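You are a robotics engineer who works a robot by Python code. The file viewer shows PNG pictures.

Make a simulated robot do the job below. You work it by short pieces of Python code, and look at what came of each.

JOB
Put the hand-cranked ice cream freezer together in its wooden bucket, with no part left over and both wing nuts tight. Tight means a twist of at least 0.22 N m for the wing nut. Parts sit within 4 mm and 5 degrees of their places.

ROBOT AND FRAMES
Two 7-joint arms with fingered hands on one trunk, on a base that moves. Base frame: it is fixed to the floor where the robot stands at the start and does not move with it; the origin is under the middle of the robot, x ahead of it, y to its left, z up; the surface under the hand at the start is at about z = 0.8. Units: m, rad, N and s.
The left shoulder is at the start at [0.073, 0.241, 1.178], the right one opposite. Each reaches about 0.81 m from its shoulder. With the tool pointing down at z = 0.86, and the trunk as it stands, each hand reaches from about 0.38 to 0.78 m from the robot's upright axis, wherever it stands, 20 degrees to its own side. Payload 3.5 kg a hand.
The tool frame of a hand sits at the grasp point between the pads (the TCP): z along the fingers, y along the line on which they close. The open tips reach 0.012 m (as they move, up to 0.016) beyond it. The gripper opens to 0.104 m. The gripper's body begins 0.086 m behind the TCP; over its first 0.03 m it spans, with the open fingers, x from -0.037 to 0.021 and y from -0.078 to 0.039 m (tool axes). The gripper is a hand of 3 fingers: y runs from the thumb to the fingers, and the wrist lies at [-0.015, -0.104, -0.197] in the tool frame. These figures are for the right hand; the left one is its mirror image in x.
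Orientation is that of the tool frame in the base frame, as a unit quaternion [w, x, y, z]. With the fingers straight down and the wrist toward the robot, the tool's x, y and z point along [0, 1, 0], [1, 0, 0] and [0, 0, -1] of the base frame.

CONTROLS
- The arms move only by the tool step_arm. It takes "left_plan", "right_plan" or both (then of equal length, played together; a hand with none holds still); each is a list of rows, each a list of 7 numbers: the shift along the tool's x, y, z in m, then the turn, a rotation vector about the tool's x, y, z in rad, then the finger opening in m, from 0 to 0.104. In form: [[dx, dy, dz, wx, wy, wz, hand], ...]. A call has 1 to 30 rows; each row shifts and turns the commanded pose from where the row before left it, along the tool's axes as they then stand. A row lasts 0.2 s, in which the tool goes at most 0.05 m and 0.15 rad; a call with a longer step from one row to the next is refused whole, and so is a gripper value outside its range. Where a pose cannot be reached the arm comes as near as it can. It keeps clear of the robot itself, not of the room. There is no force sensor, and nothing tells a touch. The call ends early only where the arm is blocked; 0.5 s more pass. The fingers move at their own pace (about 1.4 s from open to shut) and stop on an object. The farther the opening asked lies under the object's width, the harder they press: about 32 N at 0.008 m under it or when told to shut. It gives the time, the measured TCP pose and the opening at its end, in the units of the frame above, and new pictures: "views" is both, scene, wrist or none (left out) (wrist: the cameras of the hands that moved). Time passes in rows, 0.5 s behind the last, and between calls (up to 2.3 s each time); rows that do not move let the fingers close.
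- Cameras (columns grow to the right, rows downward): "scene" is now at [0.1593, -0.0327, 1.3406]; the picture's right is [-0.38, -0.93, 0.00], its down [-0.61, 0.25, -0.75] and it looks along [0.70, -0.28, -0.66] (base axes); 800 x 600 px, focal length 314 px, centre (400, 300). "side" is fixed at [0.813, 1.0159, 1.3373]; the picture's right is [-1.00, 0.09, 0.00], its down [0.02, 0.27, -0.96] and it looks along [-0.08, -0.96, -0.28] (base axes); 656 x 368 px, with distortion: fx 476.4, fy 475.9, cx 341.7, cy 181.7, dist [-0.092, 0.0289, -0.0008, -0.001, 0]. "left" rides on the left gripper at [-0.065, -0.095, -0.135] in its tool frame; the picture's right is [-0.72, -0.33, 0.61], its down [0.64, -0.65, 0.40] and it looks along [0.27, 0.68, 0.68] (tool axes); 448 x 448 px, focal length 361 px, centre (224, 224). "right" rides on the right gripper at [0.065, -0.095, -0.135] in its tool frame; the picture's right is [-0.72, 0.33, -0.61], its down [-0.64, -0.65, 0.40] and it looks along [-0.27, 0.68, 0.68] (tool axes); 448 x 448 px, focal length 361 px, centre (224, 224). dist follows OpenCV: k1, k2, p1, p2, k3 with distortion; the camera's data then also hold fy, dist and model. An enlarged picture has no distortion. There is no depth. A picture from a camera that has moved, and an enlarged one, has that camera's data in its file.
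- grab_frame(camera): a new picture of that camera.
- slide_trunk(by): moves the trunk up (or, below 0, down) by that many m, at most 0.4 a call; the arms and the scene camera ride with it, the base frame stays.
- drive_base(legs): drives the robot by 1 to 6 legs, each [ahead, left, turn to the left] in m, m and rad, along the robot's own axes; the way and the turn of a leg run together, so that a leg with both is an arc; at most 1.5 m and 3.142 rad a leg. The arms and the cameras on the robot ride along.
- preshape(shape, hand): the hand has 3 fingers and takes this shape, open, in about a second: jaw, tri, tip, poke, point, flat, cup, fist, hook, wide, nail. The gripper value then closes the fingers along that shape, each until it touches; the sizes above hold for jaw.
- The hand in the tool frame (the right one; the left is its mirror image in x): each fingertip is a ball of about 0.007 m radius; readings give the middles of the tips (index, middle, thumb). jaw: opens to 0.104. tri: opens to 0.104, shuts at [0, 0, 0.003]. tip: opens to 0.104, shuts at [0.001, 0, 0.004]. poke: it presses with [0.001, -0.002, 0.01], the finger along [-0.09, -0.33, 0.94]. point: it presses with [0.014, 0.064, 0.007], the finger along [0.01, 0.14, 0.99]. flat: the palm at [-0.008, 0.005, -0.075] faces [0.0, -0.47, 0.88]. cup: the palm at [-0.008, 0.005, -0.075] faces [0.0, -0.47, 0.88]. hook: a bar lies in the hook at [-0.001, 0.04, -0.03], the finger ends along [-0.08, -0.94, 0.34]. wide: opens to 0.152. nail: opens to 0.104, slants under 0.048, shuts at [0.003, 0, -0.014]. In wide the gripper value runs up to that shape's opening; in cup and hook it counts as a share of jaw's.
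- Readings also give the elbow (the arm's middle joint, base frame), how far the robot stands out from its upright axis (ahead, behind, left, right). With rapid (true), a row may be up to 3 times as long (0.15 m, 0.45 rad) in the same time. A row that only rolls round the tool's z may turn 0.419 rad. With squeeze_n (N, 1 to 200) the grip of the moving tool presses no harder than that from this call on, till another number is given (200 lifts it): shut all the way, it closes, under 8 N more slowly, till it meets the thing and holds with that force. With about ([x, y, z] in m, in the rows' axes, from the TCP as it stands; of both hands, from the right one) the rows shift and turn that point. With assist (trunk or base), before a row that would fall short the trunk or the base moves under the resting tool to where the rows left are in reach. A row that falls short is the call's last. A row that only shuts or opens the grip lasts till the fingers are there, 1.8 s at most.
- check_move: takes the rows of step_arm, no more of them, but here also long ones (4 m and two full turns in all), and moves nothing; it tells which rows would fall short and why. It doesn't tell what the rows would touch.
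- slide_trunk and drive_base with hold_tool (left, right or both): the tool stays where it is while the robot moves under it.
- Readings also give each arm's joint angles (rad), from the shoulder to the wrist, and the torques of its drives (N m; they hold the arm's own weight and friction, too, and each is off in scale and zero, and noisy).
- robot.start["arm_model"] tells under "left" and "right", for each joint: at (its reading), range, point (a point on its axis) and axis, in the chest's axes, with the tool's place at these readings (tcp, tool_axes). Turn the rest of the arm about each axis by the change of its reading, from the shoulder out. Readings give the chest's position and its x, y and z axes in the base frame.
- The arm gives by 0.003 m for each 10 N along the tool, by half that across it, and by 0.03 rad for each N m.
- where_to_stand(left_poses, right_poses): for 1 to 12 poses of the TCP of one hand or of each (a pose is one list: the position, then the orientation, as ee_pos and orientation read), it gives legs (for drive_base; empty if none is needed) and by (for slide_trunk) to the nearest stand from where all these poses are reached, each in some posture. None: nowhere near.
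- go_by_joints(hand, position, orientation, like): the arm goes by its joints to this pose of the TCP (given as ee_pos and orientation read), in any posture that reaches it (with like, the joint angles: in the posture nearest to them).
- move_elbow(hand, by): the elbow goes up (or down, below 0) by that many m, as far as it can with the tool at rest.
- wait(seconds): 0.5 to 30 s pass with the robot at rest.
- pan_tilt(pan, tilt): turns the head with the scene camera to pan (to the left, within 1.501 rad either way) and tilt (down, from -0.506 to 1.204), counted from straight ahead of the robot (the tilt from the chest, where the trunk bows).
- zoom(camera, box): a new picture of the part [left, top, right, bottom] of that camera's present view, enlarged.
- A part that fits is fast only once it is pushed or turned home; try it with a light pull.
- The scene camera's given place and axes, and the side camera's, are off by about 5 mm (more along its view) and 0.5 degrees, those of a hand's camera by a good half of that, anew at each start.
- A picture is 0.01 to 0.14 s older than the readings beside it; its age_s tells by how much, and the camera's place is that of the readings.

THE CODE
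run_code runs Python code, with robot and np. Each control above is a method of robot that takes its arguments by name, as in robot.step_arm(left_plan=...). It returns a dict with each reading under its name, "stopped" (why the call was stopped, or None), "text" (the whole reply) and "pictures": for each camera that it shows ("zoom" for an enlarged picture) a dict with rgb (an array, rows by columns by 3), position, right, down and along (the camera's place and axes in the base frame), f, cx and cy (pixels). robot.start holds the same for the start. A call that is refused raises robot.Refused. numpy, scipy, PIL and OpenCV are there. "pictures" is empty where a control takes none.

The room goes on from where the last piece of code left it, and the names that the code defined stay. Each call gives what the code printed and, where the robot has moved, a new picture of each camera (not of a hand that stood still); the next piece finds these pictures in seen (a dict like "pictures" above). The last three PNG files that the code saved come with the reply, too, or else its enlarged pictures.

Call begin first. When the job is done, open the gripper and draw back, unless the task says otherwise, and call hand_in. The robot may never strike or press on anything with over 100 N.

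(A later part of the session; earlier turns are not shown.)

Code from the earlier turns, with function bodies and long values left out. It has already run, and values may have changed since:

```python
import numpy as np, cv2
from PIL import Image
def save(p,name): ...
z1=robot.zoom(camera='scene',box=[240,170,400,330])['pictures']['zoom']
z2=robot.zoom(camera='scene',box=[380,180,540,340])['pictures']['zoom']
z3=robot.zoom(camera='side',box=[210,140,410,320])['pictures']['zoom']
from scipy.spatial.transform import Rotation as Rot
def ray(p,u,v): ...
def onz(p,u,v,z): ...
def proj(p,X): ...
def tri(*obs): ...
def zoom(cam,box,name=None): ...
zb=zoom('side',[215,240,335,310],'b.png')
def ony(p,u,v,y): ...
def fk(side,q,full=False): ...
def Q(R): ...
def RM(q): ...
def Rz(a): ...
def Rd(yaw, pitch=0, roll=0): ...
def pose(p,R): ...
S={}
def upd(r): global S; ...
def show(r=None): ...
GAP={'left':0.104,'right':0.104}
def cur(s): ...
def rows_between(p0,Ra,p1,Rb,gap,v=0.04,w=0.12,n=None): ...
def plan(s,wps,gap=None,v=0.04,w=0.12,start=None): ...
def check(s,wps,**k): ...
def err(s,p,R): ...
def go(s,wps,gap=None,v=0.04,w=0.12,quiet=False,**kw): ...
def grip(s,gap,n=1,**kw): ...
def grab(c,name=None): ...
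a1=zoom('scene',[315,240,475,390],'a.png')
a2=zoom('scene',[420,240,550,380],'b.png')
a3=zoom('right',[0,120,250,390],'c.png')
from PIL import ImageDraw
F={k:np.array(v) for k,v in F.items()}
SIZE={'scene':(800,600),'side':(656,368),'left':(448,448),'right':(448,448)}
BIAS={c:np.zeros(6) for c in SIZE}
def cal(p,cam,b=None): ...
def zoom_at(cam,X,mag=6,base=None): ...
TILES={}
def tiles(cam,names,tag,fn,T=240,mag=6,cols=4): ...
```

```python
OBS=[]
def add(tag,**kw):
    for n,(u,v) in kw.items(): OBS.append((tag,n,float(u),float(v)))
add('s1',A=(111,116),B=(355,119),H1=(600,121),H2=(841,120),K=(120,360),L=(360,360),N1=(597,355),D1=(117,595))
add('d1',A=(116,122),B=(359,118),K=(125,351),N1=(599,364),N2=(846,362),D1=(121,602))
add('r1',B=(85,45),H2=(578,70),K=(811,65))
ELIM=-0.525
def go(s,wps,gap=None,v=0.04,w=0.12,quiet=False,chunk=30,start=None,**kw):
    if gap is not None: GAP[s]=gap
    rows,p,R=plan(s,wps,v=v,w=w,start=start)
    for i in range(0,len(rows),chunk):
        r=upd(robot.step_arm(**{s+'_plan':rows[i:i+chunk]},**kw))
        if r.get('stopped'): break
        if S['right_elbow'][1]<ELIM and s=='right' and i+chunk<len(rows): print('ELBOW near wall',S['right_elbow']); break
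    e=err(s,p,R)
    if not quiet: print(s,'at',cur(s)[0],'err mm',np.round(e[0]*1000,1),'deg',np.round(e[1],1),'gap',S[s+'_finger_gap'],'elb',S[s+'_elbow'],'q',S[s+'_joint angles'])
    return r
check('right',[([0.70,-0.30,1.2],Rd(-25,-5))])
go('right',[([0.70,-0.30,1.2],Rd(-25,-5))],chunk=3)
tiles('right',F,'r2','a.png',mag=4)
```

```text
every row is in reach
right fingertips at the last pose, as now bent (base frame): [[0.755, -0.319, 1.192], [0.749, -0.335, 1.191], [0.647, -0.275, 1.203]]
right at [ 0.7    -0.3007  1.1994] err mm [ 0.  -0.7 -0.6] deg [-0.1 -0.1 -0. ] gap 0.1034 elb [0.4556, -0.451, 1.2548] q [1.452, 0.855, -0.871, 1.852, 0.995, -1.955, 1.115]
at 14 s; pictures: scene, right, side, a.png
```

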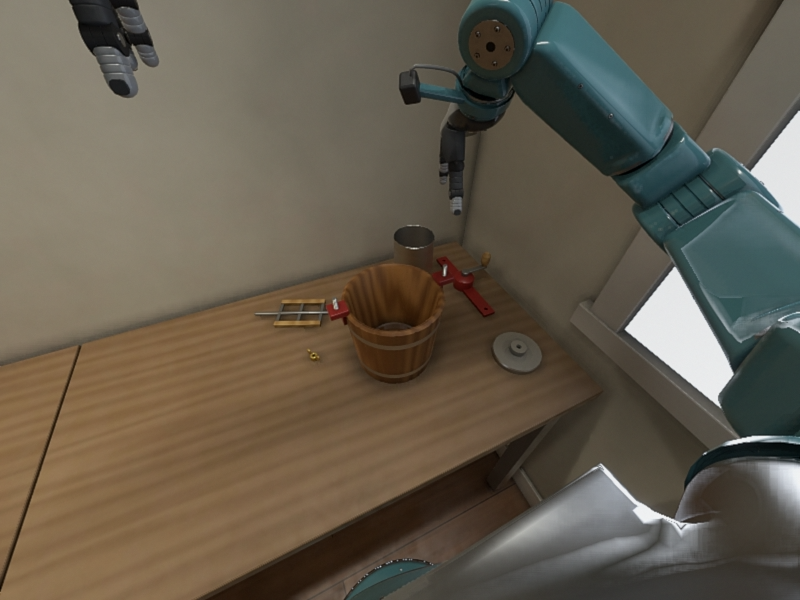

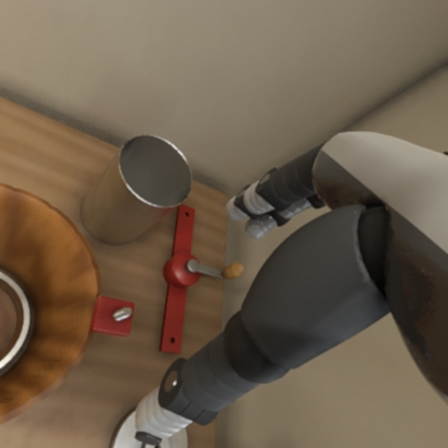

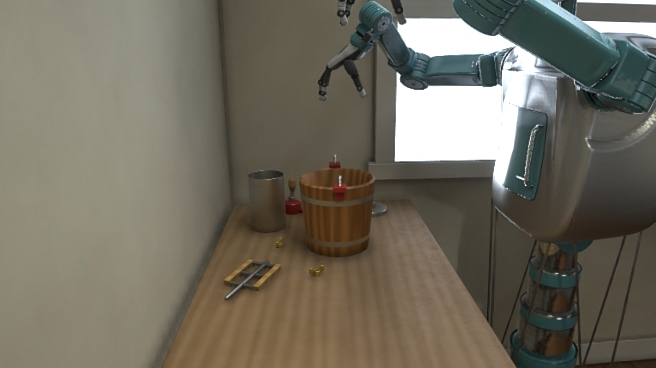

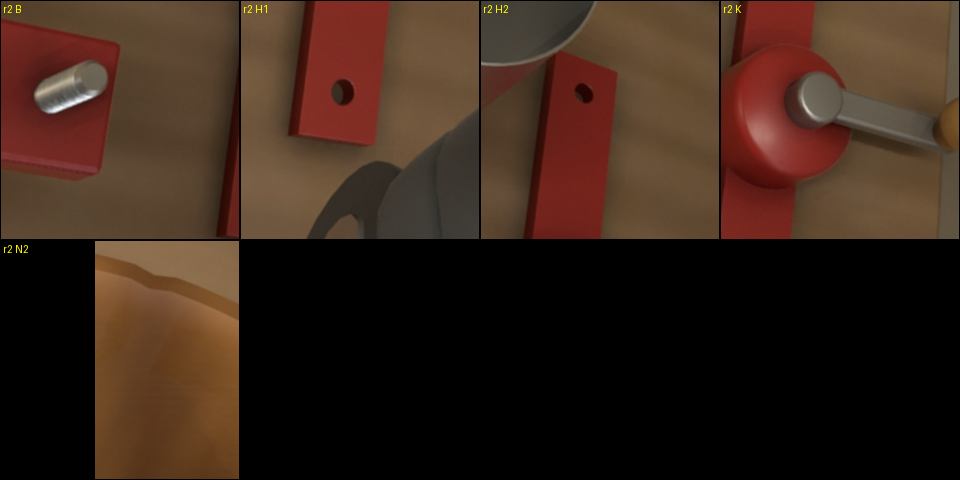

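```python
add('r2',B=(90,76),H1=(342,92),H2=(584,93),K=(820,97))
def canrim(cam,tag):
    z=zoom_at(cam,[0.92,-0.37,0.965],mag=3 if cam in('left','right') else 6); z['cam']=cam; CR[tag]=z
CR={}
canrim('right','r2'); canrim('scene','s1'); canrim('side','d1')
go('left',[([0.66,0.16,1.22],Rd(-10,5))])
go('right',[([0.70,-0.17,1.2],Rd(20,-3))],chunk=3)
tiles('right',F,'r3','a.png',mag=4); canrim('right','r3')
tiles('left',F,'l1','b.png',mag=4)
```

```text
left at [0.6596 0.1616 1.219 ] err mm [-0.4  1.6 -1. ] deg [ 0.1 -0.2  0.3] gap 0.104 elb [0.4572, 0.4496, 1.3173] q [1.778, 0.848, -1.257, 2.147, 1.208, -1.543, 1.091]
right at [ 0.7002 -0.1702  1.2   ] err mm [ 0.2 -0.2  0. ] deg [ 0.  -0.  -0.1] gap 0.1034 elb [0.4839, -0.4196, 1.2625] q [1.508, 0.717, -0.969, 1.854, 1.215, -1.634, 0.651]
at 18 s; pictures: scene, right, left, side, a.png, b.png
```

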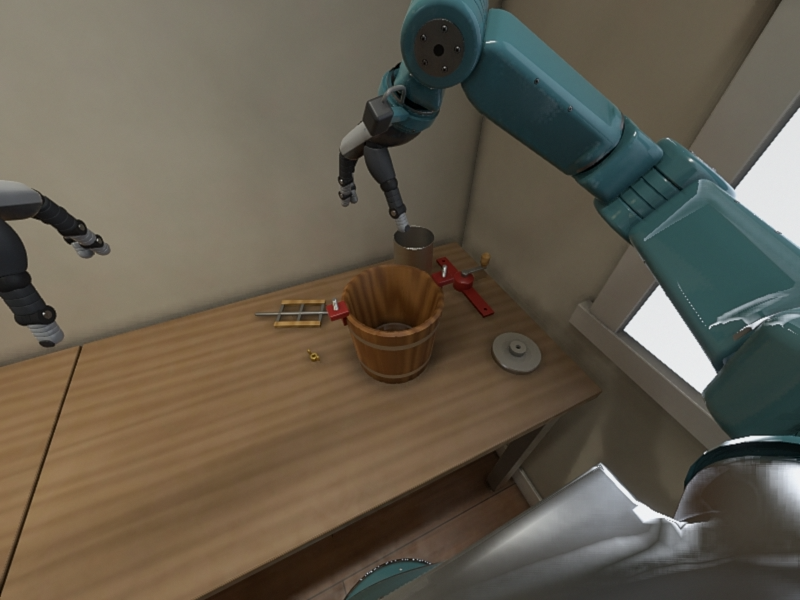

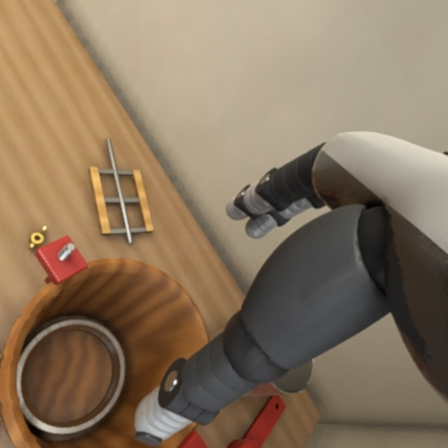

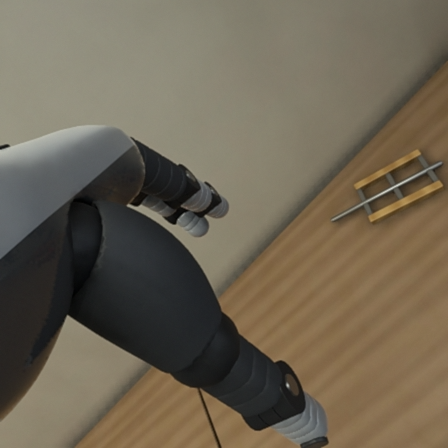

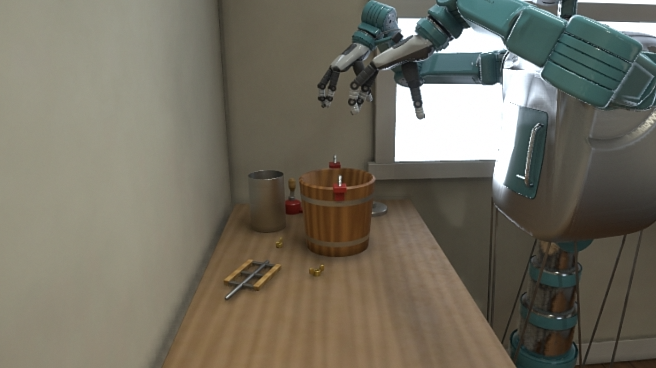

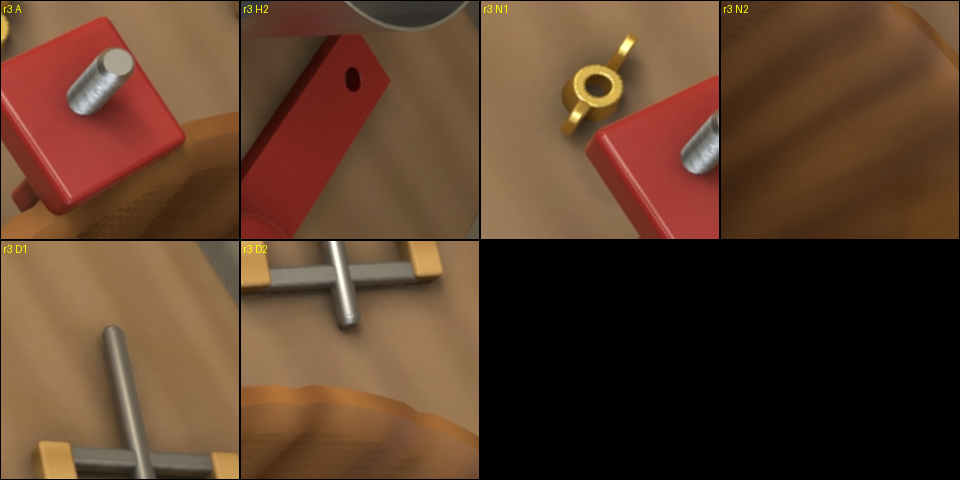

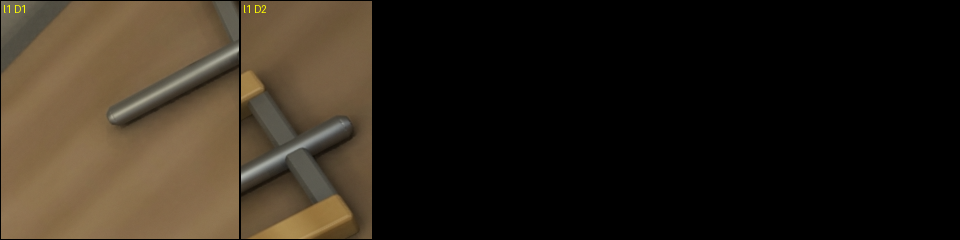

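```python
add('r3',A=(118,62),H2=(353,79),N1=(599,86),D1=(112,327),D2=(349,326))
add('l1',D1=(109,118),D2=(351,124))
ring3=zoom('right',[0,270,178,448],'c.png'); ring3['cam']='right'
go('right',[([0.80,-0.27,1.16],Rd(5,-8))],chunk=3)
tiles('right',F,'r4','a.png',mag=4); canrim('right','r4')
go('left',[([0.66,0.02,1.17],Rd(-45,0))])
tiles('left',F,'l2','b.png',mag=4)
```

```text
right at [ 0.8018 -0.269   1.1593] err mm [ 1.8  1.  -0.7] deg [ 0. -0. -0.] gap 0.1034 elb [0.4967, -0.4037, 1.2643] q [1.531, 0.667, -1.042, 1.307, 1.121, -1.527, 0.44]
left at [0.659  0.0202 1.1713] err mm [-1.   0.2  1.3] deg [ 0.1  0.1 -0.3] gap 0.104 elb [0.5212, 0.3652, 1.2894] q [1.656, 0.501, -1.283, 1.876, 1.312, -1.309, 0.597]
at 22 s; pictures: scene, right, left, side, c.png, a.png, b.png
```

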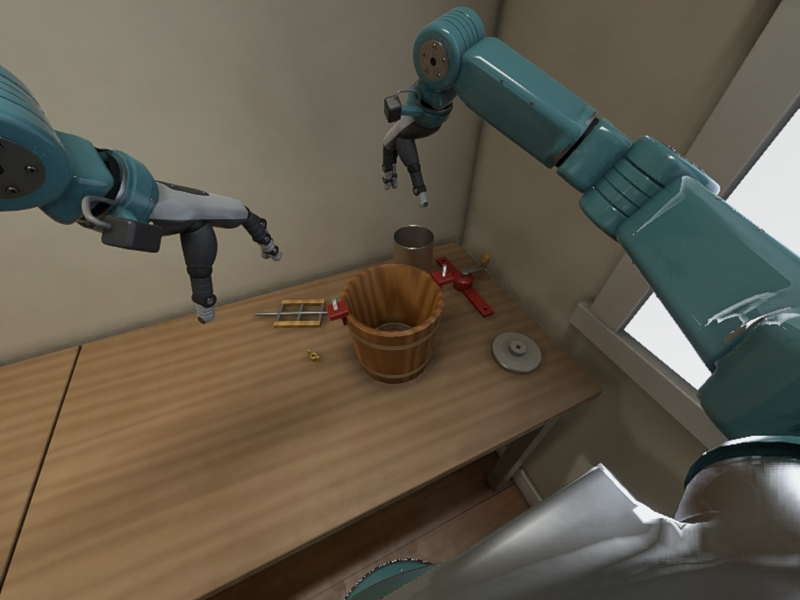

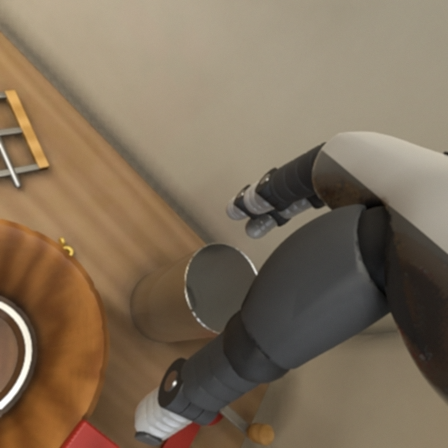

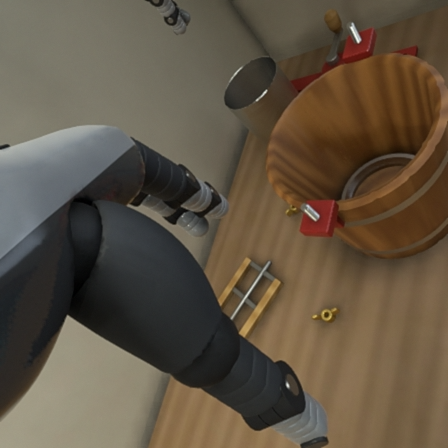

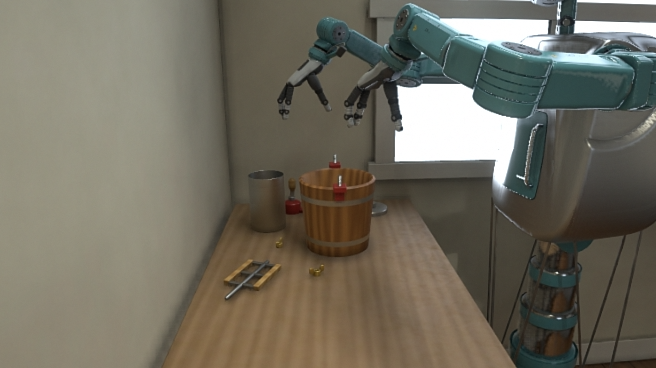

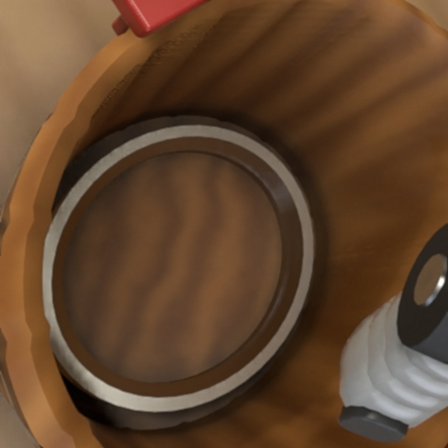

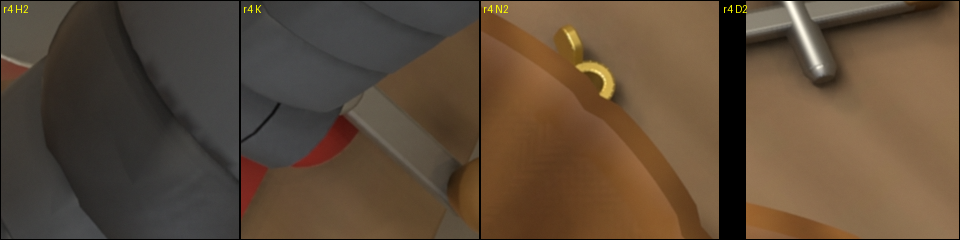

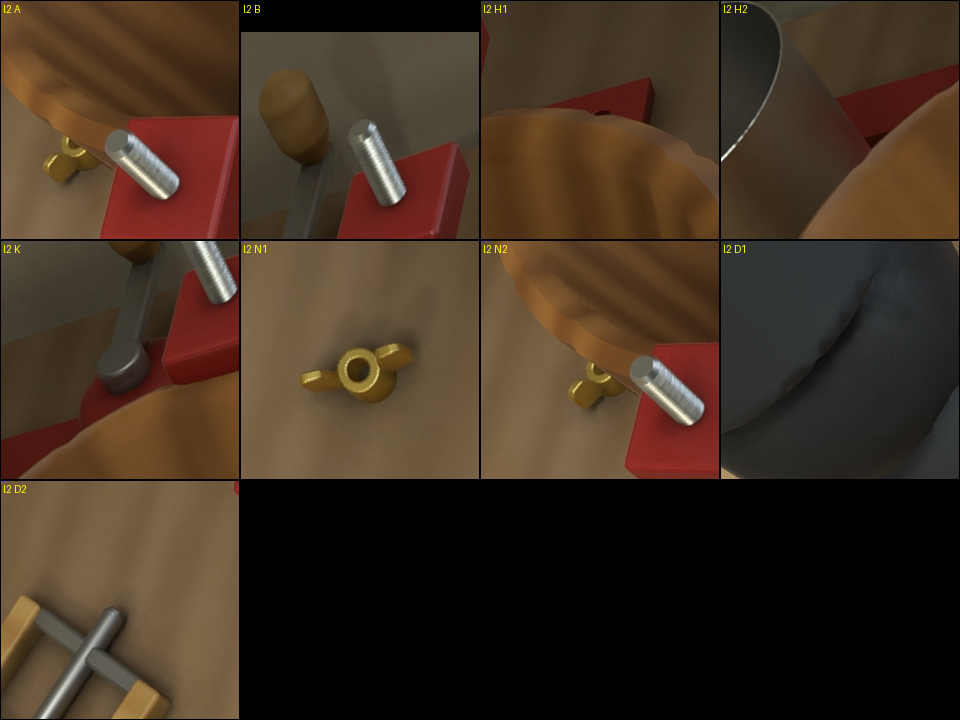

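```python
add('r4',N2=(593,82),D2=(823,79))
add('l2',A=(120,144),B=(361,131),K=(122,359),N1=(358,370),N2=(600,371),D2=(116,611))
add('d1',D2=(361,600))
for n,z in dict(A=z1,N1=z1,D1=z1,D2=z1,B=z2,H1=z2,H2=z2,K=z2,L=z2).items():
    q=dict(z); q['cam']='scene'; TILES[('s0',n)]=q
add('s0',A=(420,241),N1=(353,508),D1=(168,385),D2=(428,391),B=(291,136),H1=(459,362),H2=(326,217),K=(393,236),L=(561,466))
from scipy.optimize import least_squares
VB={}
def bundle():
    names=sorted({o[1] for o in OBS}); tags=sorted({o[0] for o in OBS}); cams=list(SIZE)
    x0=np.concatenate([F[n] for n in names]+[BIAS[c] for c in cams]+[np.zeros(6)]*len(tags))
    def un(x):
        P={n:x[3*i:3*i+3] for i,n in enumerate(names)}; k=3*len(names)
        Bc={c:x[k+6*i:k+6*i+6] for i,c in enumerate(cams)}; k+=24
        Vv={t:x[k+6*i:k+6*i+6] for i,t in enumerate(tags)}
        return P,Bc,Vv
    def res(x,pr=False):
        P,Bc,Vv=un(x); r=[]
        for t,n,u,v in OBS:
            q=TILES[(t,n)]; e=proj(cal(q,q['cam'],Bc[q['cam']]+Vv[t]),P[n])-[u,v]
            sg=3.0 if n.startswith('D') else 1.5
            r+=list(e/sg)
            if pr and np.abs(e).max()>2.5: print('  res',t,n,e)
        for c in cams:
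            s=1 if c in('scene','side') else 0.6
            r+=list(Bc[c]/(s*np.array([.004,.004,.007,.007,.007,.007])))
        for t in tags:
            s=0.05 if t.startswith('d') else 1
            r+=list(Vv[t]/(s*np.array([.0008]*3+[.0012]*3)))
        return np.array(r)
    o=least_squares(res,x0,x_scale=0.001)
    P,Bc,Vv=un(o.x); res(o.x,True)
    cov=np.linalg.inv(o.jac.T@o.jac); sd_=np.sqrt(np.diag(cov))
    for i,n in enumerate(names): F[n]=P[n].copy(); print(n,F[n],np.round(sd_[3*i:3*i+3]*1000,1))
    for c in cams: BIAS[c]=Bc[c].copy(); print(c,np.round(BIAS[c][:3]*1000,1),np.round(np.degrees(BIAS[c][3:]),2))
    for t in tags: VB[t]=Vv[t].copy(); print(t,np.round(Vv[t][:3]*1000,1),np.round(np.degrees(Vv[t][3:]),2))
    print('cost',2*o.cost,len(o.fun)-len(o.x))
bundle()
print('stud dist',np.linalg.norm(F['A']-F['B']),'hole dist',np.linalg.norm(F['H1']-F['H2']),'dasher',np.linalg.norm(F['D1']-F['D2']))
```

```text
res d1 N2 [-2.9614 -0.2744]
  res r4 D2 [ 2.8808 -0.0708]
  res d1 D2 [3.2995 0.418 ]
A [ 0.7254 -0.0951  1.0308] [1.5 1.3 2.2]
B [ 0.7206 -0.323   1.0316] [1.6 1.6 2.5]
D1 [0.9909 0.0798 0.8068] [2.3 1.9 3.1]
D2 [ 0.9078 -0.1024  0.808 ] [2.  1.6 3.1]
H1 [ 0.7381 -0.4862  0.8119] [2.1 2.5 3.7]
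H2 [ 0.9659 -0.4914  0.8118] [3.3 3.  4.4]
K [ 0.8522 -0.4888  0.8547] [2.2 2.5 3.4]
L [ 0.5907 -0.4652  0.8374] [2.8 3.5 4.8]
N1 [ 0.7876 -0.0298  0.8126] [1.7 1.5 2.8]
N2 [ 0.8841 -0.2034  0.8143] [1.9 1.7 3. ]
scene [-2.   3.4  1.2] [ 0.29 -0.44 -0.35]
side [-0.9  0.7 -0.7] [-0.11 -0.1   0.4 ]
left [-3.6  0.7  2.6] [-0.24 -0.03 -0.02]
right [-0.4  2.7 -2.8] [-0.23  0.2   0.05]
d1 [-0.  0. -0.] [-0. -0.  0.]
l1 [0.  0.2 0. ] [-0.02  0.    0.  ]
l2 [-0.4 -0.1  0.1] [-0. -0. -0.]
r1 [0.9 0.3 0. ] [-0.04  0.06 -0.01]
r2 [-0.1 -0.2  0. ] [ 0.01 -0.01 -0.  ]
r3 [0.  0.2 0.1] [0.02 0.02 0.  ]
r4 [-0.9  0.  -0.3] [-0.01 -0.06  0.01]
s0 [-0.2 -0.2 -0.1] [ 0.   -0.01 -0.  ]
s1 [0.1 0.3 0.2] [ 0.01 -0.01 -0.01]
cost 39.87809561527457 62
stud dist 0.22795859673082575 hole dist 0.22787247616014436 dasher 0.20029606485370957
at 22 s; pictures: none, as the robot has not moved
```

```python
def circ(c,r,n=90,nrm=None):
    a=np.linspace(0,2*np.pi,n,endpoint=False)
    if nrm is None: return np.array(c)+r*np.stack([np.cos(a),np.sin(a),0*a],1)
    nrm=np.array(nrm,float)/np.linalg.norm(nrm); e1=np.cross(nrm,[0.3,0.9,0.1]); e1/=np.linalg.norm(e1); e2=np.cross(nrm,e1)
    return np.array(c)+r*(np.outer(np.cos(a),e1)+np.outer(np.sin(a),e2))
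def overlay(z,cam,sets,fn=None,scale=1,b=None):
    im=Image.fromarray(z['rgb'].astype(np.uint8))
    if scale!=1: im=im.resize((int(im.width*scale),int(im.height*scale)),Image.BICUBIC)
    d=ImageDraw.Draw(im); cols=[(0,255,0),(0,255,255),(255,0,255),(255,255,0),(255,128,0),(255,255,255)]
    for i,P in enumerate(sets):
        for u,v in np.atleast_2d(proj(cal(z,cam,b),np.array(P)))*scale:
            d.rectangle((u-1,v-1,u,v),fill=cols[i%6])
    if fn: im.save(fn)
    return im
def montage(ims,fn,cols=None):
    cols=cols or len(ims); W=max(i.width for i in ims); H=max(i.height for i in ims)
    M=Image.new('RGB',(W*cols,H*((len(ims)+cols-1)//cols)))
    for k,i in enumerate(ims): M.paste(i,((k%cols)*W,(k//cols)*H))
    M.save(fn)
save(CR['r2'],'a.png'); save(CR['s1'],'b.png'); save(CR['d1'],'c.png')
```

```text
at 22 s; pictures: a.png, b.png, c.png
```

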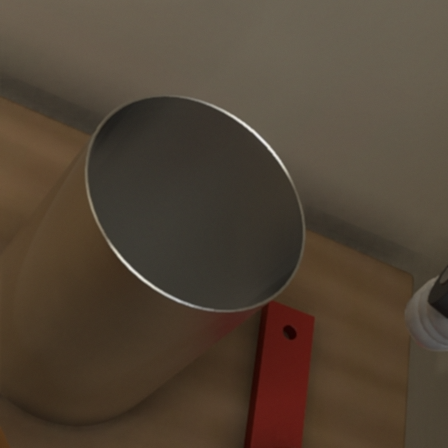

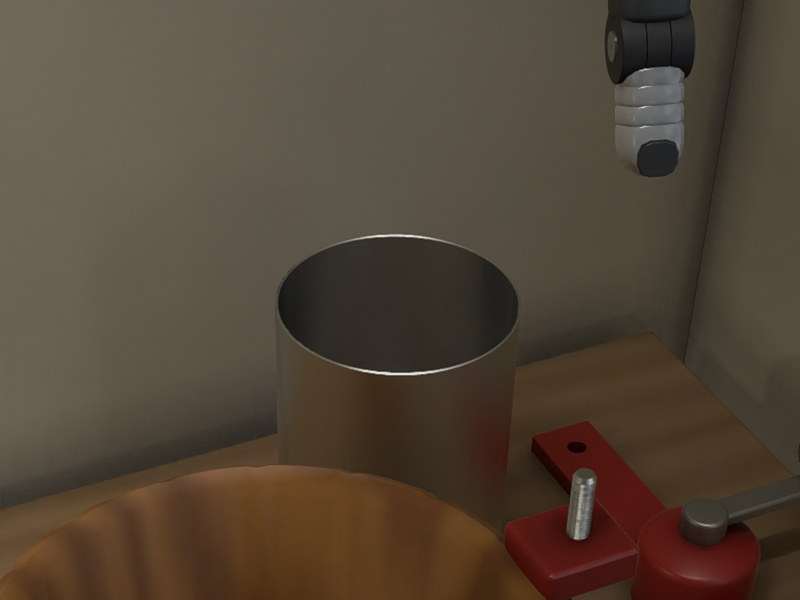

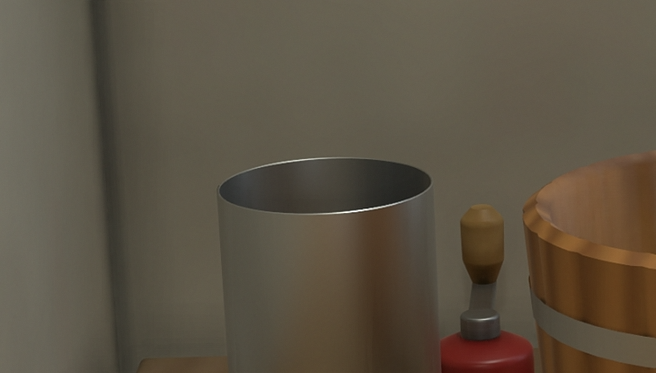

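```python
def fitcirc(views,c0,r0,fixz=None,fixr=None):
    def res(x):
        c=x[:3].copy(); r=x[3]; out=[]
        for z,cam,pts in views:
            q=cal(z,cam)
            P=proj(q,circ(c,r,720))
            for uv in pts:
                d=np.linalg.norm(P-uv,axis=1); i=d.argmin(); t=P[(i+1)%720]-P[i-1]; t/=np.linalg.norm(t)
                out.append(t[0]*(uv[1]-P[i,1])-t[1]*(uv[0]-P[i,0]))
        if fixz is not None: out.append((c[2]-fixz)*1e5)
        if fixr is not None: out.append((r-fixr)*1e5)
        return np.array(out)
    o=least_squares(res,list(c0)+[r0],x_scale=0.001,diff_step=1e-4)
    print('circle',o.x,'rms px',np.sqrt(np.mean(o.fun**2)).round(2)); return o.x
canf=fitcirc([(CR['r2'],'right',[(87,175),(160,96),(305,228),(235,311),(130,268),(250,128),(105,120),(292,277)]),
 (CR['s1'],'scene',[(277,305),(520,305),(398,235),(398,374)]),(CR['d1'],'side',[(218,190),(433,182),(330,157),(320,213)])],[0.925,-0.36,0.968],0.055)
BC=(F['A']+F['B'])/2; print('bucket centre',BC)
rf=fitcirc([(ring3,'right',[(185,125),(314,250),(150,411),(43,270),(95,165),(270,360),(275,157)]),(a1,'scene',[(398,331),(345,342),(450,340)]),(a3,'right',[(107,245),(10,169),(62,186),(85,295)])],[0.723,-0.209,0.83],0.068)
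ri=fitcirc([(ring3,'right',[(185,153),(283,255),(160,382),(63,275)])],[0.723,-0.209,0.815],0.056,fixz=0.815)
ri2=fitcirc([(ring3,'right',[(185,138),(303,250),(152,398),(53,272)])],[0.723,-0.209,0.83],0.06,fixz=rf[2])
lidf=fitcirc([(a2,'scene',[(433,455),(513,396),(640,495),(557,560)]),(z2,'scene',[(470,485),(550,431),(646,500),(570,545)])],[0.59,-0.465,0.82],0.055)
knob=fitcirc([(a2,'scene',[(509,454),(538,430),(577,462),(546,487)]),(z2,'scene',[(532,466),(560,448),(591,470),(563,487)])],[0.59,-0.465,0.837],0.018,fixz=F['L'][2])
print('can bottom',fitcirc([(z3,'side',[(210,178),(245,190),(279,177)]),(CR['r2'],'right',[(75,423),(20,408),(120,412)])],[0.925,-0.36,0.80],0.055))
montage([overlay(CR['r2'],'right',[circ(canf[:3],canf[3]),circ([canf[0],canf[1],0.8],canf[3])]),overlay(ring3,'right',[circ(rf[:3],rf[3]),circ(ri[:3],ri[3])])],'a.png')
```

```text
circle [ 0.9225 -0.3594  0.9668  0.0525] rms px 1.28
bucket centre [ 0.723  -0.209   1.0312]
circle [ 0.7224 -0.2096  0.8345  0.0657] rms px 1.46
circle [ 0.7236 -0.2105  0.815   0.0545] rms px 0.3
circle [ 0.7216 -0.2096  0.8345  0.0601] rms px 0.15
circle [ 0.5924 -0.468   0.8184  0.0553] rms px 0.74
circle [ 0.5898 -0.465   0.8374  0.0184] rms px 0.81
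circle [ 0.9223 -0.3578  0.8042  0.0522] rms px 0.45
can bottom [ 0.9223 -0.3578  0.8042  0.0522]
at 22 s; pictures: a.png
```

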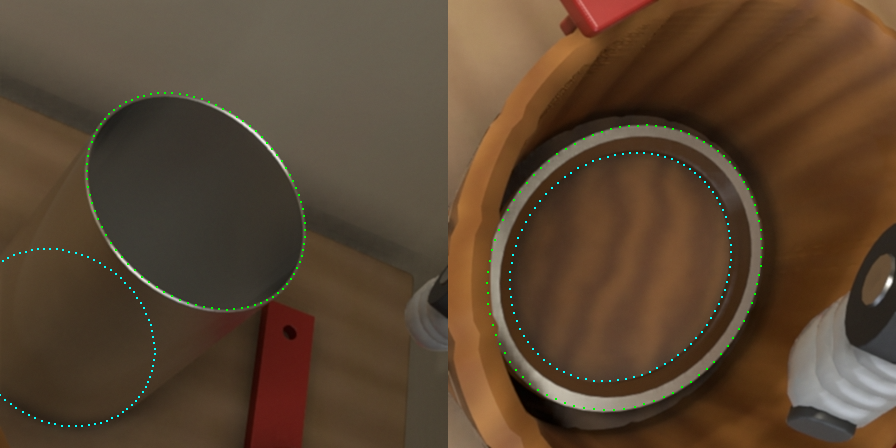

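```python
go('left',[([0.56,0.22,1.15],Rd(-25,10))])
go('right',[([0.82,-0.27,1.12],Rd(0,0))])
r=upd(robot.preshape(shape='wide',hand='right')); GAP['right']=S['right_finger_gap']; print(S['right_finger_gap'],S['right_fingertips'])
def handgrid(s,cam='side',x=0):
    p,R=cur(s); G=[p+R@np.array([x,y,z]) for y in np.arange(-0.08,0.081,0.02) for z in np.arange(-0.1,0.021,0.02)]
    tips=[p+R@np.array(t) for t in S[s+'_fingertips']]
    z=zoom_at(cam,p+R@np.array([0,0,-0.04]),mag=5)
    return overlay(z,cam,[G,tips,[p]])
ims=[handgrid('right')]
grip('right',0.105); ims.append(handgrid('right'))
grip('right',0.05); ims.append(handgrid('right'))
grip('right',0.01); ims.append(handgrid('right'))
grip('right',0.14)
montage(ims,'a.png',2)
```

```text
left at [0.5783 0.1783 1.1534] err mm [ 18.3 -41.7   3.4] deg [ 0.9  1.4 -3.7] gap 0.104 elb [0.3771, 0.5136, 1.2731] q [1.538, 1.203, -1.187, 2.513, 1.19, -1.227, 0.866]
right at [ 0.8189 -0.2688  1.1216] err mm [-1.1  1.2  1.6] deg [0.1 0.1 0.2] gap 0.1034 elb [0.4824, -0.4203, 1.2356] q [1.415, 0.719, -1.052, 1.438, 0.967, -1.372, 0.609]
0.1507 [[0.0051, 0.0823, -0.0136], [-0.011, 0.0837, -0.0123], [0.0007, -0.0829, -0.0141]]
right gap 0.1038 tips [[0.0065, 0.0555, 0.0043], [-0.0114, 0.0588, 0.0038], [0.0003, -0.0606, 0.0001]] pos [0.8191, -0.2686, 1.1219]
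right gap 0.0497 tips [[0.0062, 0.0322, 0.0041], [-0.0107, 0.0325, 0.0036], [0.0002, -0.0326, 0.003]] pos [0.8191, -0.2686, 1.122]
right gap 0.0077 tips [[0.006, 0.0114, 0.0037], [-0.0116, 0.0112, 0.0035], [-0.0002, -0.011, 0.003]] pos [0.8191, -0.2686, 1.122]
right gap 0.1408 tips [[0.0064, 0.0763, -0.0097], [-0.0108, 0.0778, -0.0078], [0.0004, -0.0783, -0.0082]] pos [0.8192, -0.2686, 1.122]
at 32 s; pictures: scene, right, left, side, a.png
```

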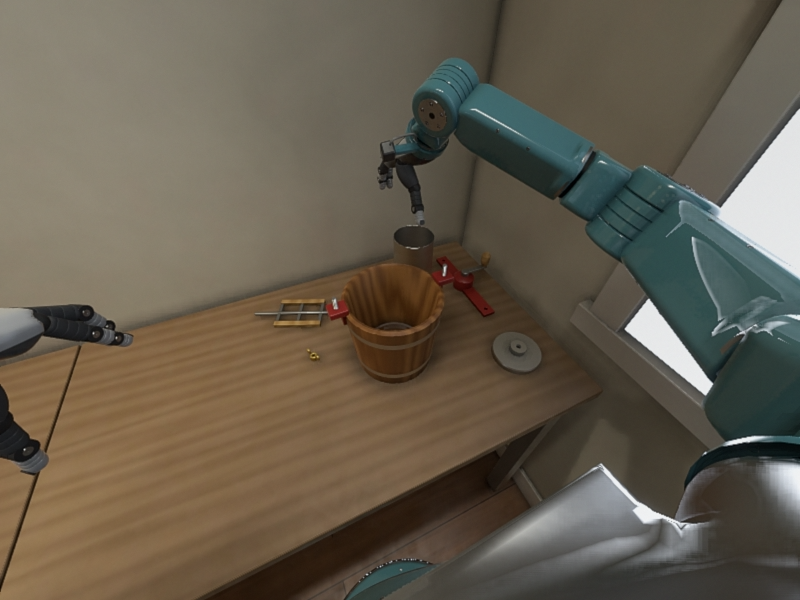

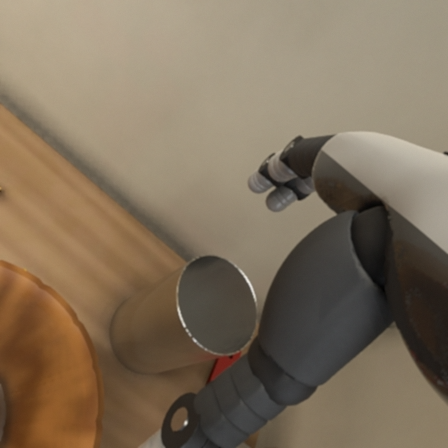

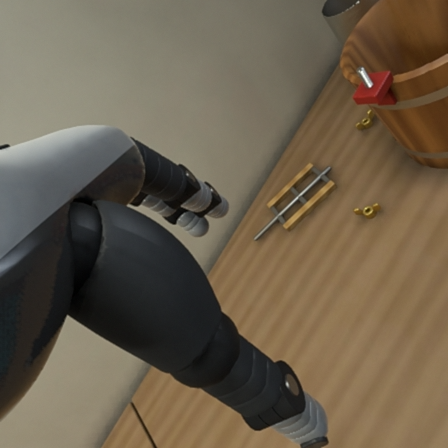

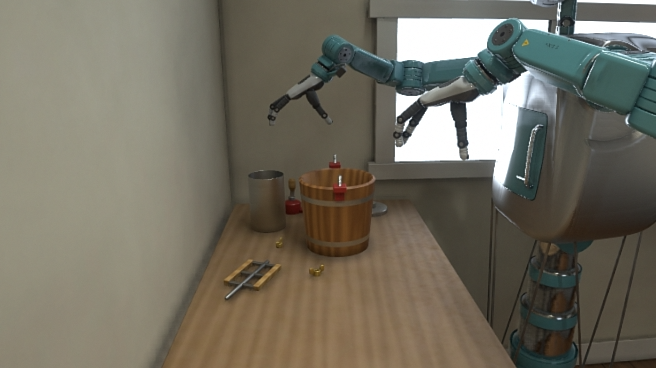

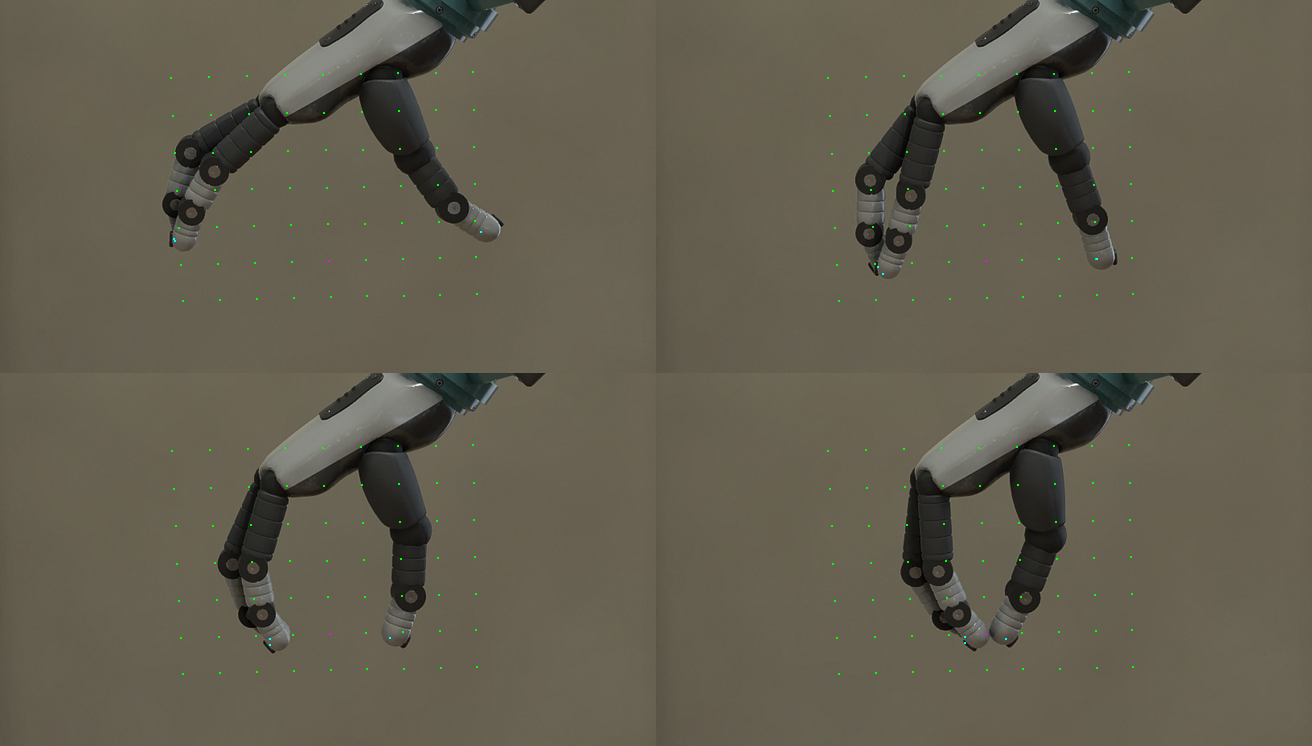

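```python
upd(robot.drive_base(legs=[[0.0,0,0.3]])); show()
upd(robot.pan_tilt(pan=-0.7,tilt=0.8))
CAN=np.array([0.9224,-0.3587,0.9668]); Rg=Rd(-5)
check('right',[([CAN[0],CAN[1],1.03],Rg),([CAN[0],CAN[1],0.955],Rg),([CAN[0],CAN[1],1.2],Rg),([BC[0],BC[1],1.2],Rg),([BC[0],BC[1],0.965],Rg)])
go('right',[([CAN[0],CAN[1],1.10],Rg),([CAN[0],CAN[1],1.01],Rg)],chunk=4)
def tipw(s): 
    p,R=cur(s); return [p+R@np.array(t) for t in S[s+'_fingertips']]
def look(X,sets,cams=('side','scene'),mag=6,fn='a.png',crop=None):
    ims=[];zs={}
    for c in cams:
        z=zoom_at(c,X,mag=mag if c in('side','scene') else mag/2.5)
        if z is None: continue
        z['cam']=c; zs[c]=z; ims.append(overlay(z,c,sets))
    montage(ims,fn); return zs
zs=look([CAN[0],CAN[1],0.99],[circ(CAN,0.0525),tipw('right')])
```

```text
left [0.5073 0.2854 1.1538] [0.056 0.773 0.63  0.047] gap 0.104 q [ 1.539  1.199 -1.187  2.512  1.192 -1.227  0.864] elb [0.2164, 0.5445, 1.2761]
right [ 0.8701 -0.0704  1.1242] [-0.001  0.592  0.806 -0.002] gap 0.1407 q [ 1.419  0.716 -1.052  1.433  0.967 -1.375  0.606] elb [0.5956, -0.3133, 1.2356]
base [0.1958, -0.0013, 0.302] out [0.714, 0.24, 0.576, 0.495] chest [0.2211, 0.0083, 1.2799] [0.9517, 0.2975, -0.0764] t 33.2
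every row is in reach
right fingertips at the last pose, as now bent (base frame): [[0.798, -0.211, 0.974], [0.798, -0.228, 0.973], [0.644, -0.204, 0.974]]
right at [ 0.9217 -0.3616  1.0104] err mm [-0.7 -2.9  0.4] deg [-0.1 -0.1 -0.3] gap 0.1407 elb [0.5403, -0.4052, 1.2131] q [1.171, 1.042, -0.998, 1.042, 1.056, -0.974, 0.394]
at 38 s; pictures: scene, right, left, side, a.png
```

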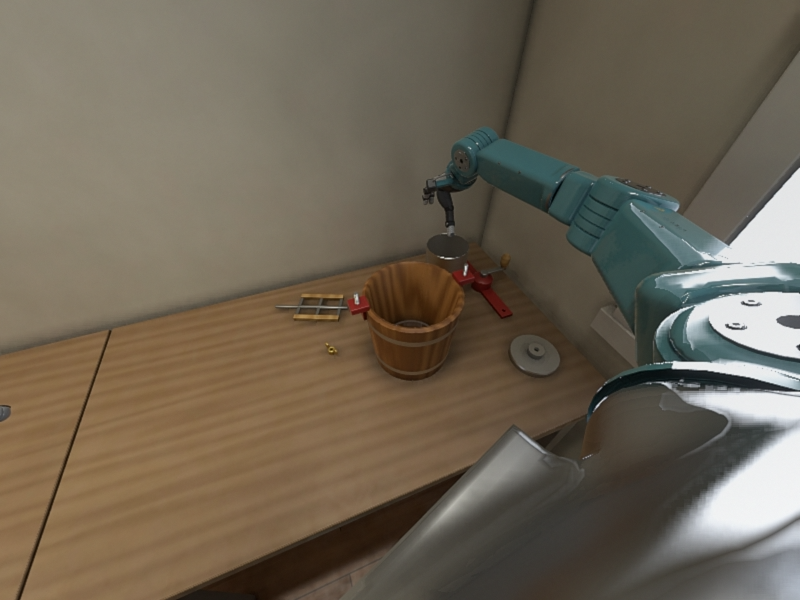

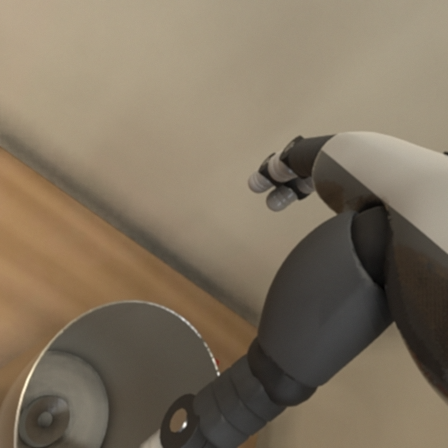

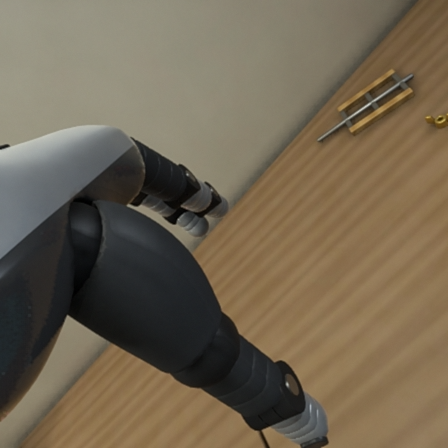

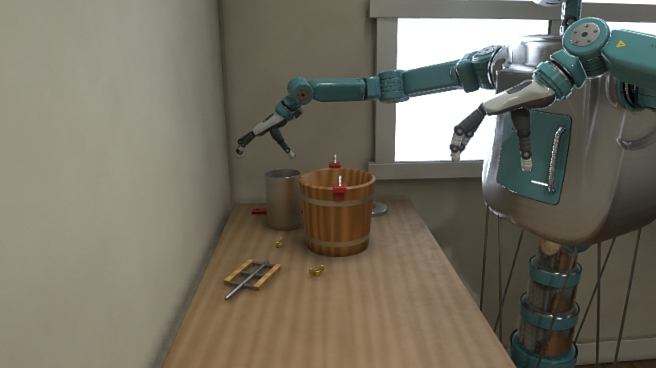

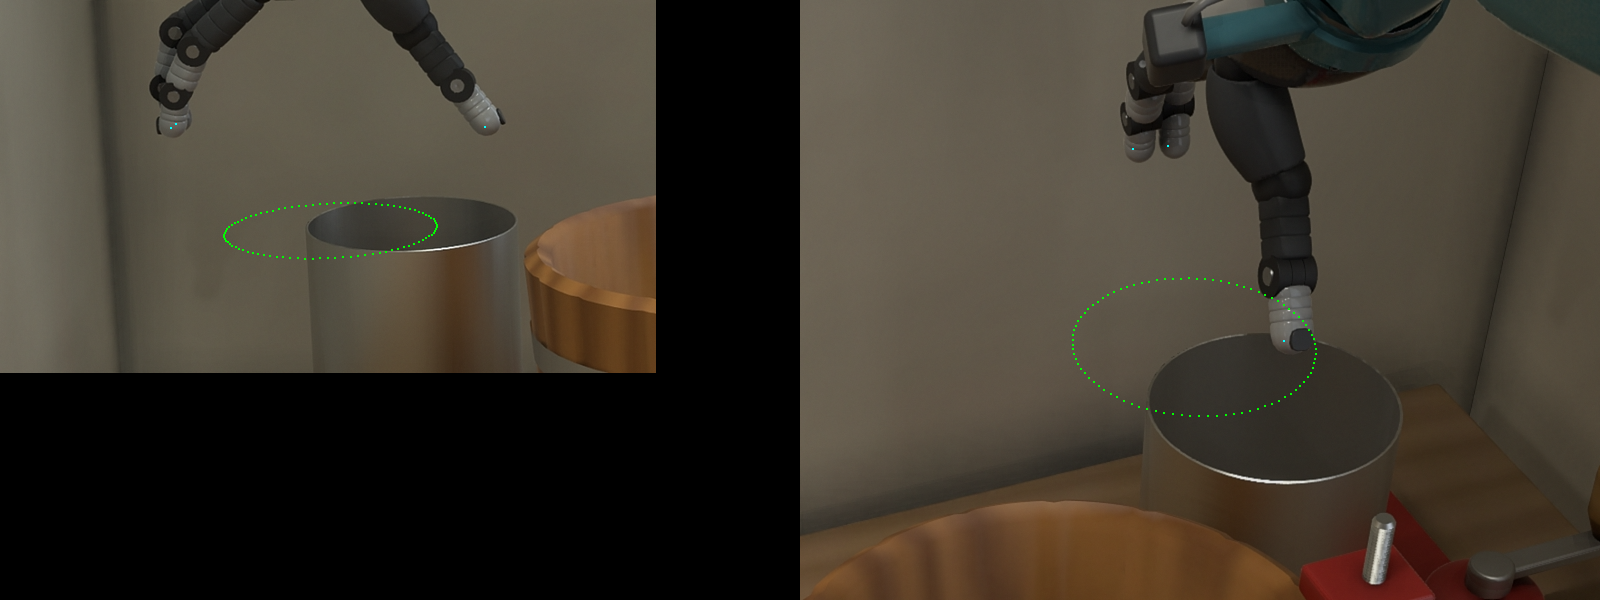

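```python
zr=zoom('right',[0,224,224,448],'c.png'); zr['cam']='right'
zsd,zsc=zs['side'],zs['scene']
canf=fitcirc([(zsc,'scene',[(348,401),(602,415),(465,334),(485,482)]),(zsd,'side',[(307,229),(516,219),(415,197),(405,250)])],[0.88,-0.38,0.968],0.0525)
tiles('scene',F,'s2','a.png'); tiles('side',F,'d2','b.png')
```

```text
circle [ 0.8799 -0.3754  0.962   0.0537] rms px 4.82
at 38 s; pictures: c.png, a.png, b.png
```

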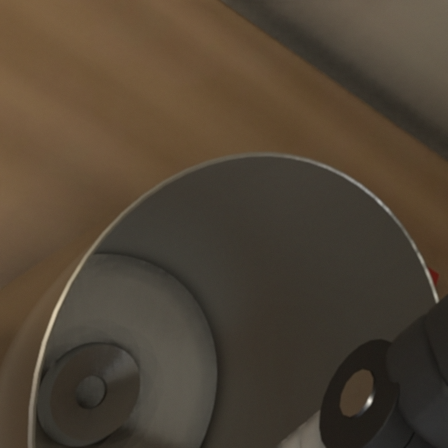

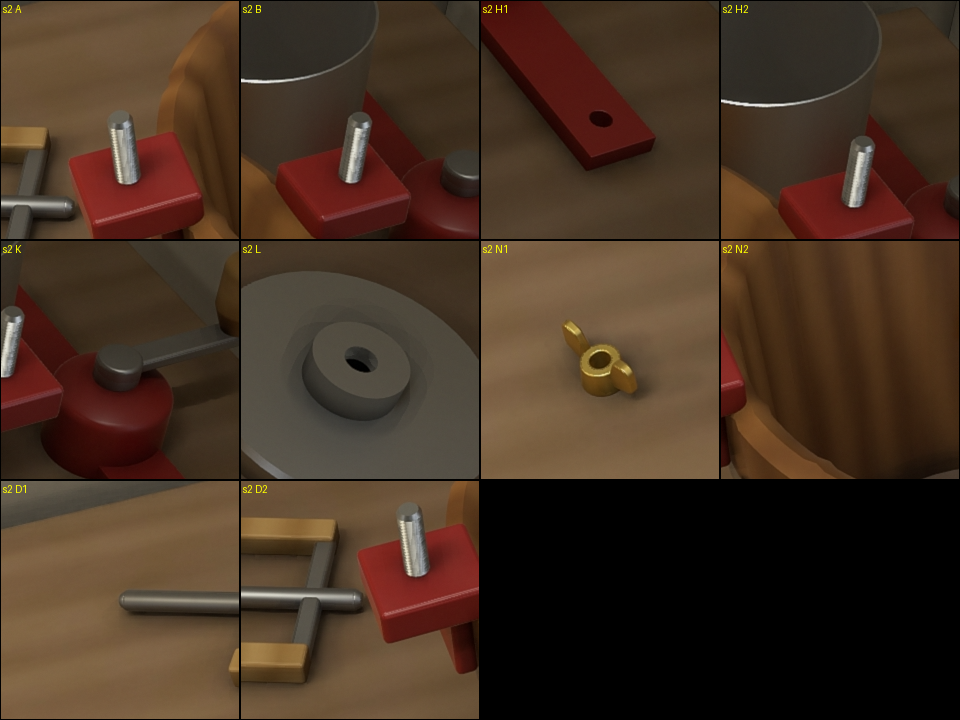

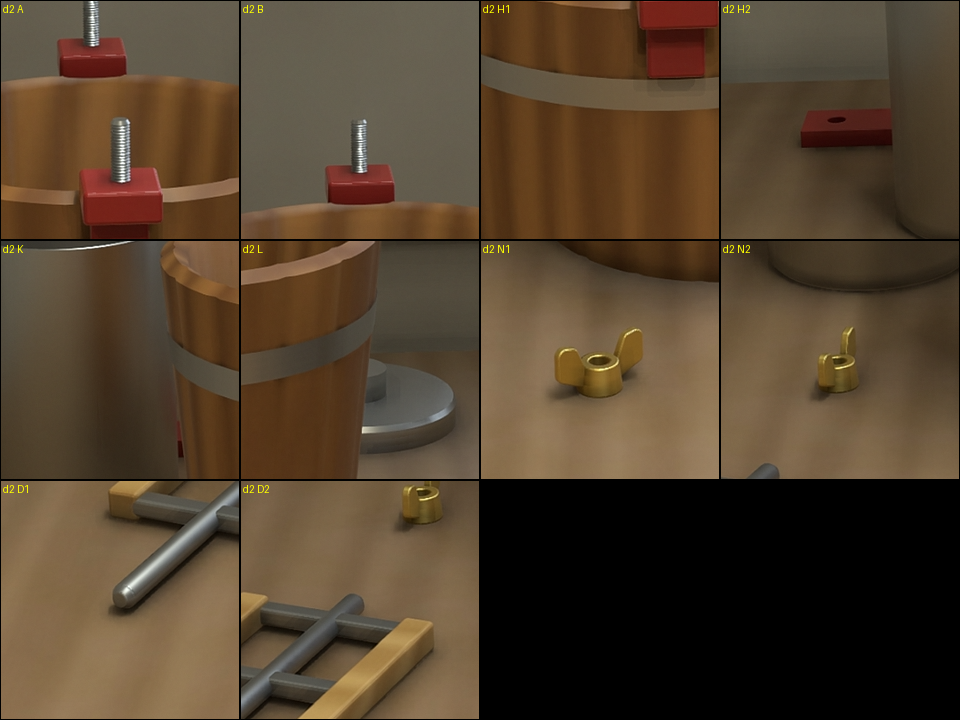

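```python
add('s2',A=(120,118),B=(360,119),H1=(601,119),K=(120,358),L=(361,359),N1=(600,359),D1=(120,601),D2=(363,601))
add('d2',H2=(837,120))
def fitcirc(views,c0,r0,fixz=None,fixr=None,quiet=False):
    def res(x):
        c=x[:3]; r=x[3]; out=[]
        for z,cam,pts in views:
            q=cal(z,cam)
            Rc=np.array([q['right'],q['down'],q['along']]); K=np.array([[q['f'],0,q['cx']],[0,q['f'],q['cy']],[0,0,1]])
            H=K@Rc@np.stack([[r,0,0],[0,r,0],c-q['position']],1); Hi=np.linalg.inv(H); Cn=Hi.T@np.diag([1,1,-1.])@Hi
            for u,v in pts:
                m=np.array([u,v,1.]); g=Cn@m; out.append(m@g/(2*np.hypot(g[0],g[1])))
        if fixz is not None: out.append((c[2]-fixz)*1e5)
        if fixr is not None: out.append((r-fixr)*1e5)
        return np.array(out)
    o=least_squares(res,list(c0)+[r0],x_scale=0.001)
    if not quiet: print('circle',o.x,'rms px',np.sqrt(np.mean(o.fun**2)).round(2))
    return o.x
V=[(zsc,'scene',[(348,401),(602,415),(465,334),(485,482)]),(zsd,'side',[(307,229),(516,219),(415,197),(405,250)]),(zr,'right',[(265,153),(100,238),(31,420),(438,297),(365,188),(48,330)])]
canf=fitcirc(V,[0.88,-0.385,0.967],0.0525)
fitcirc(V[2:],[0.88,-0.385,0.967],0.0525,fixr=0.0525)
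fitcirc(V[:2],[0.88,-0.385,0.967],0.0525)
print('socket',fitcirc([(zr,'right',[(100,343),(140,385),(80,446),(38,405)])],[0.88,-0.385,0.82],0.02,fixz=0.82), fitcirc([(zr,'right',[(92,376),(106,391),(89,408),(76,393)])],[0.88,-0.385,0.81],0.006,fixz=0.807))
montage([overlay(z,c,[circ(canf[:3],canf[3])]) for z,c,_ in V],'a.png',2)
```

```text
circle [ 0.8686 -0.3657  0.9723  0.0518] rms px 8.18
circle [ 0.8704 -0.3669  0.9665  0.0525] rms px 0.4
circle [ 0.8797 -0.3753  0.9622  0.0533] rms px 5.0
circle [ 0.8688 -0.3642  0.82    0.0173] rms px 0.98
circle [ 0.8706 -0.3671  0.807   0.0055] rms px 0.05
socket [ 0.8688 -0.3642  0.82    0.0173] [ 0.8706 -0.3671  0.807   0.0055]
at 38 s; pictures: a.png
```

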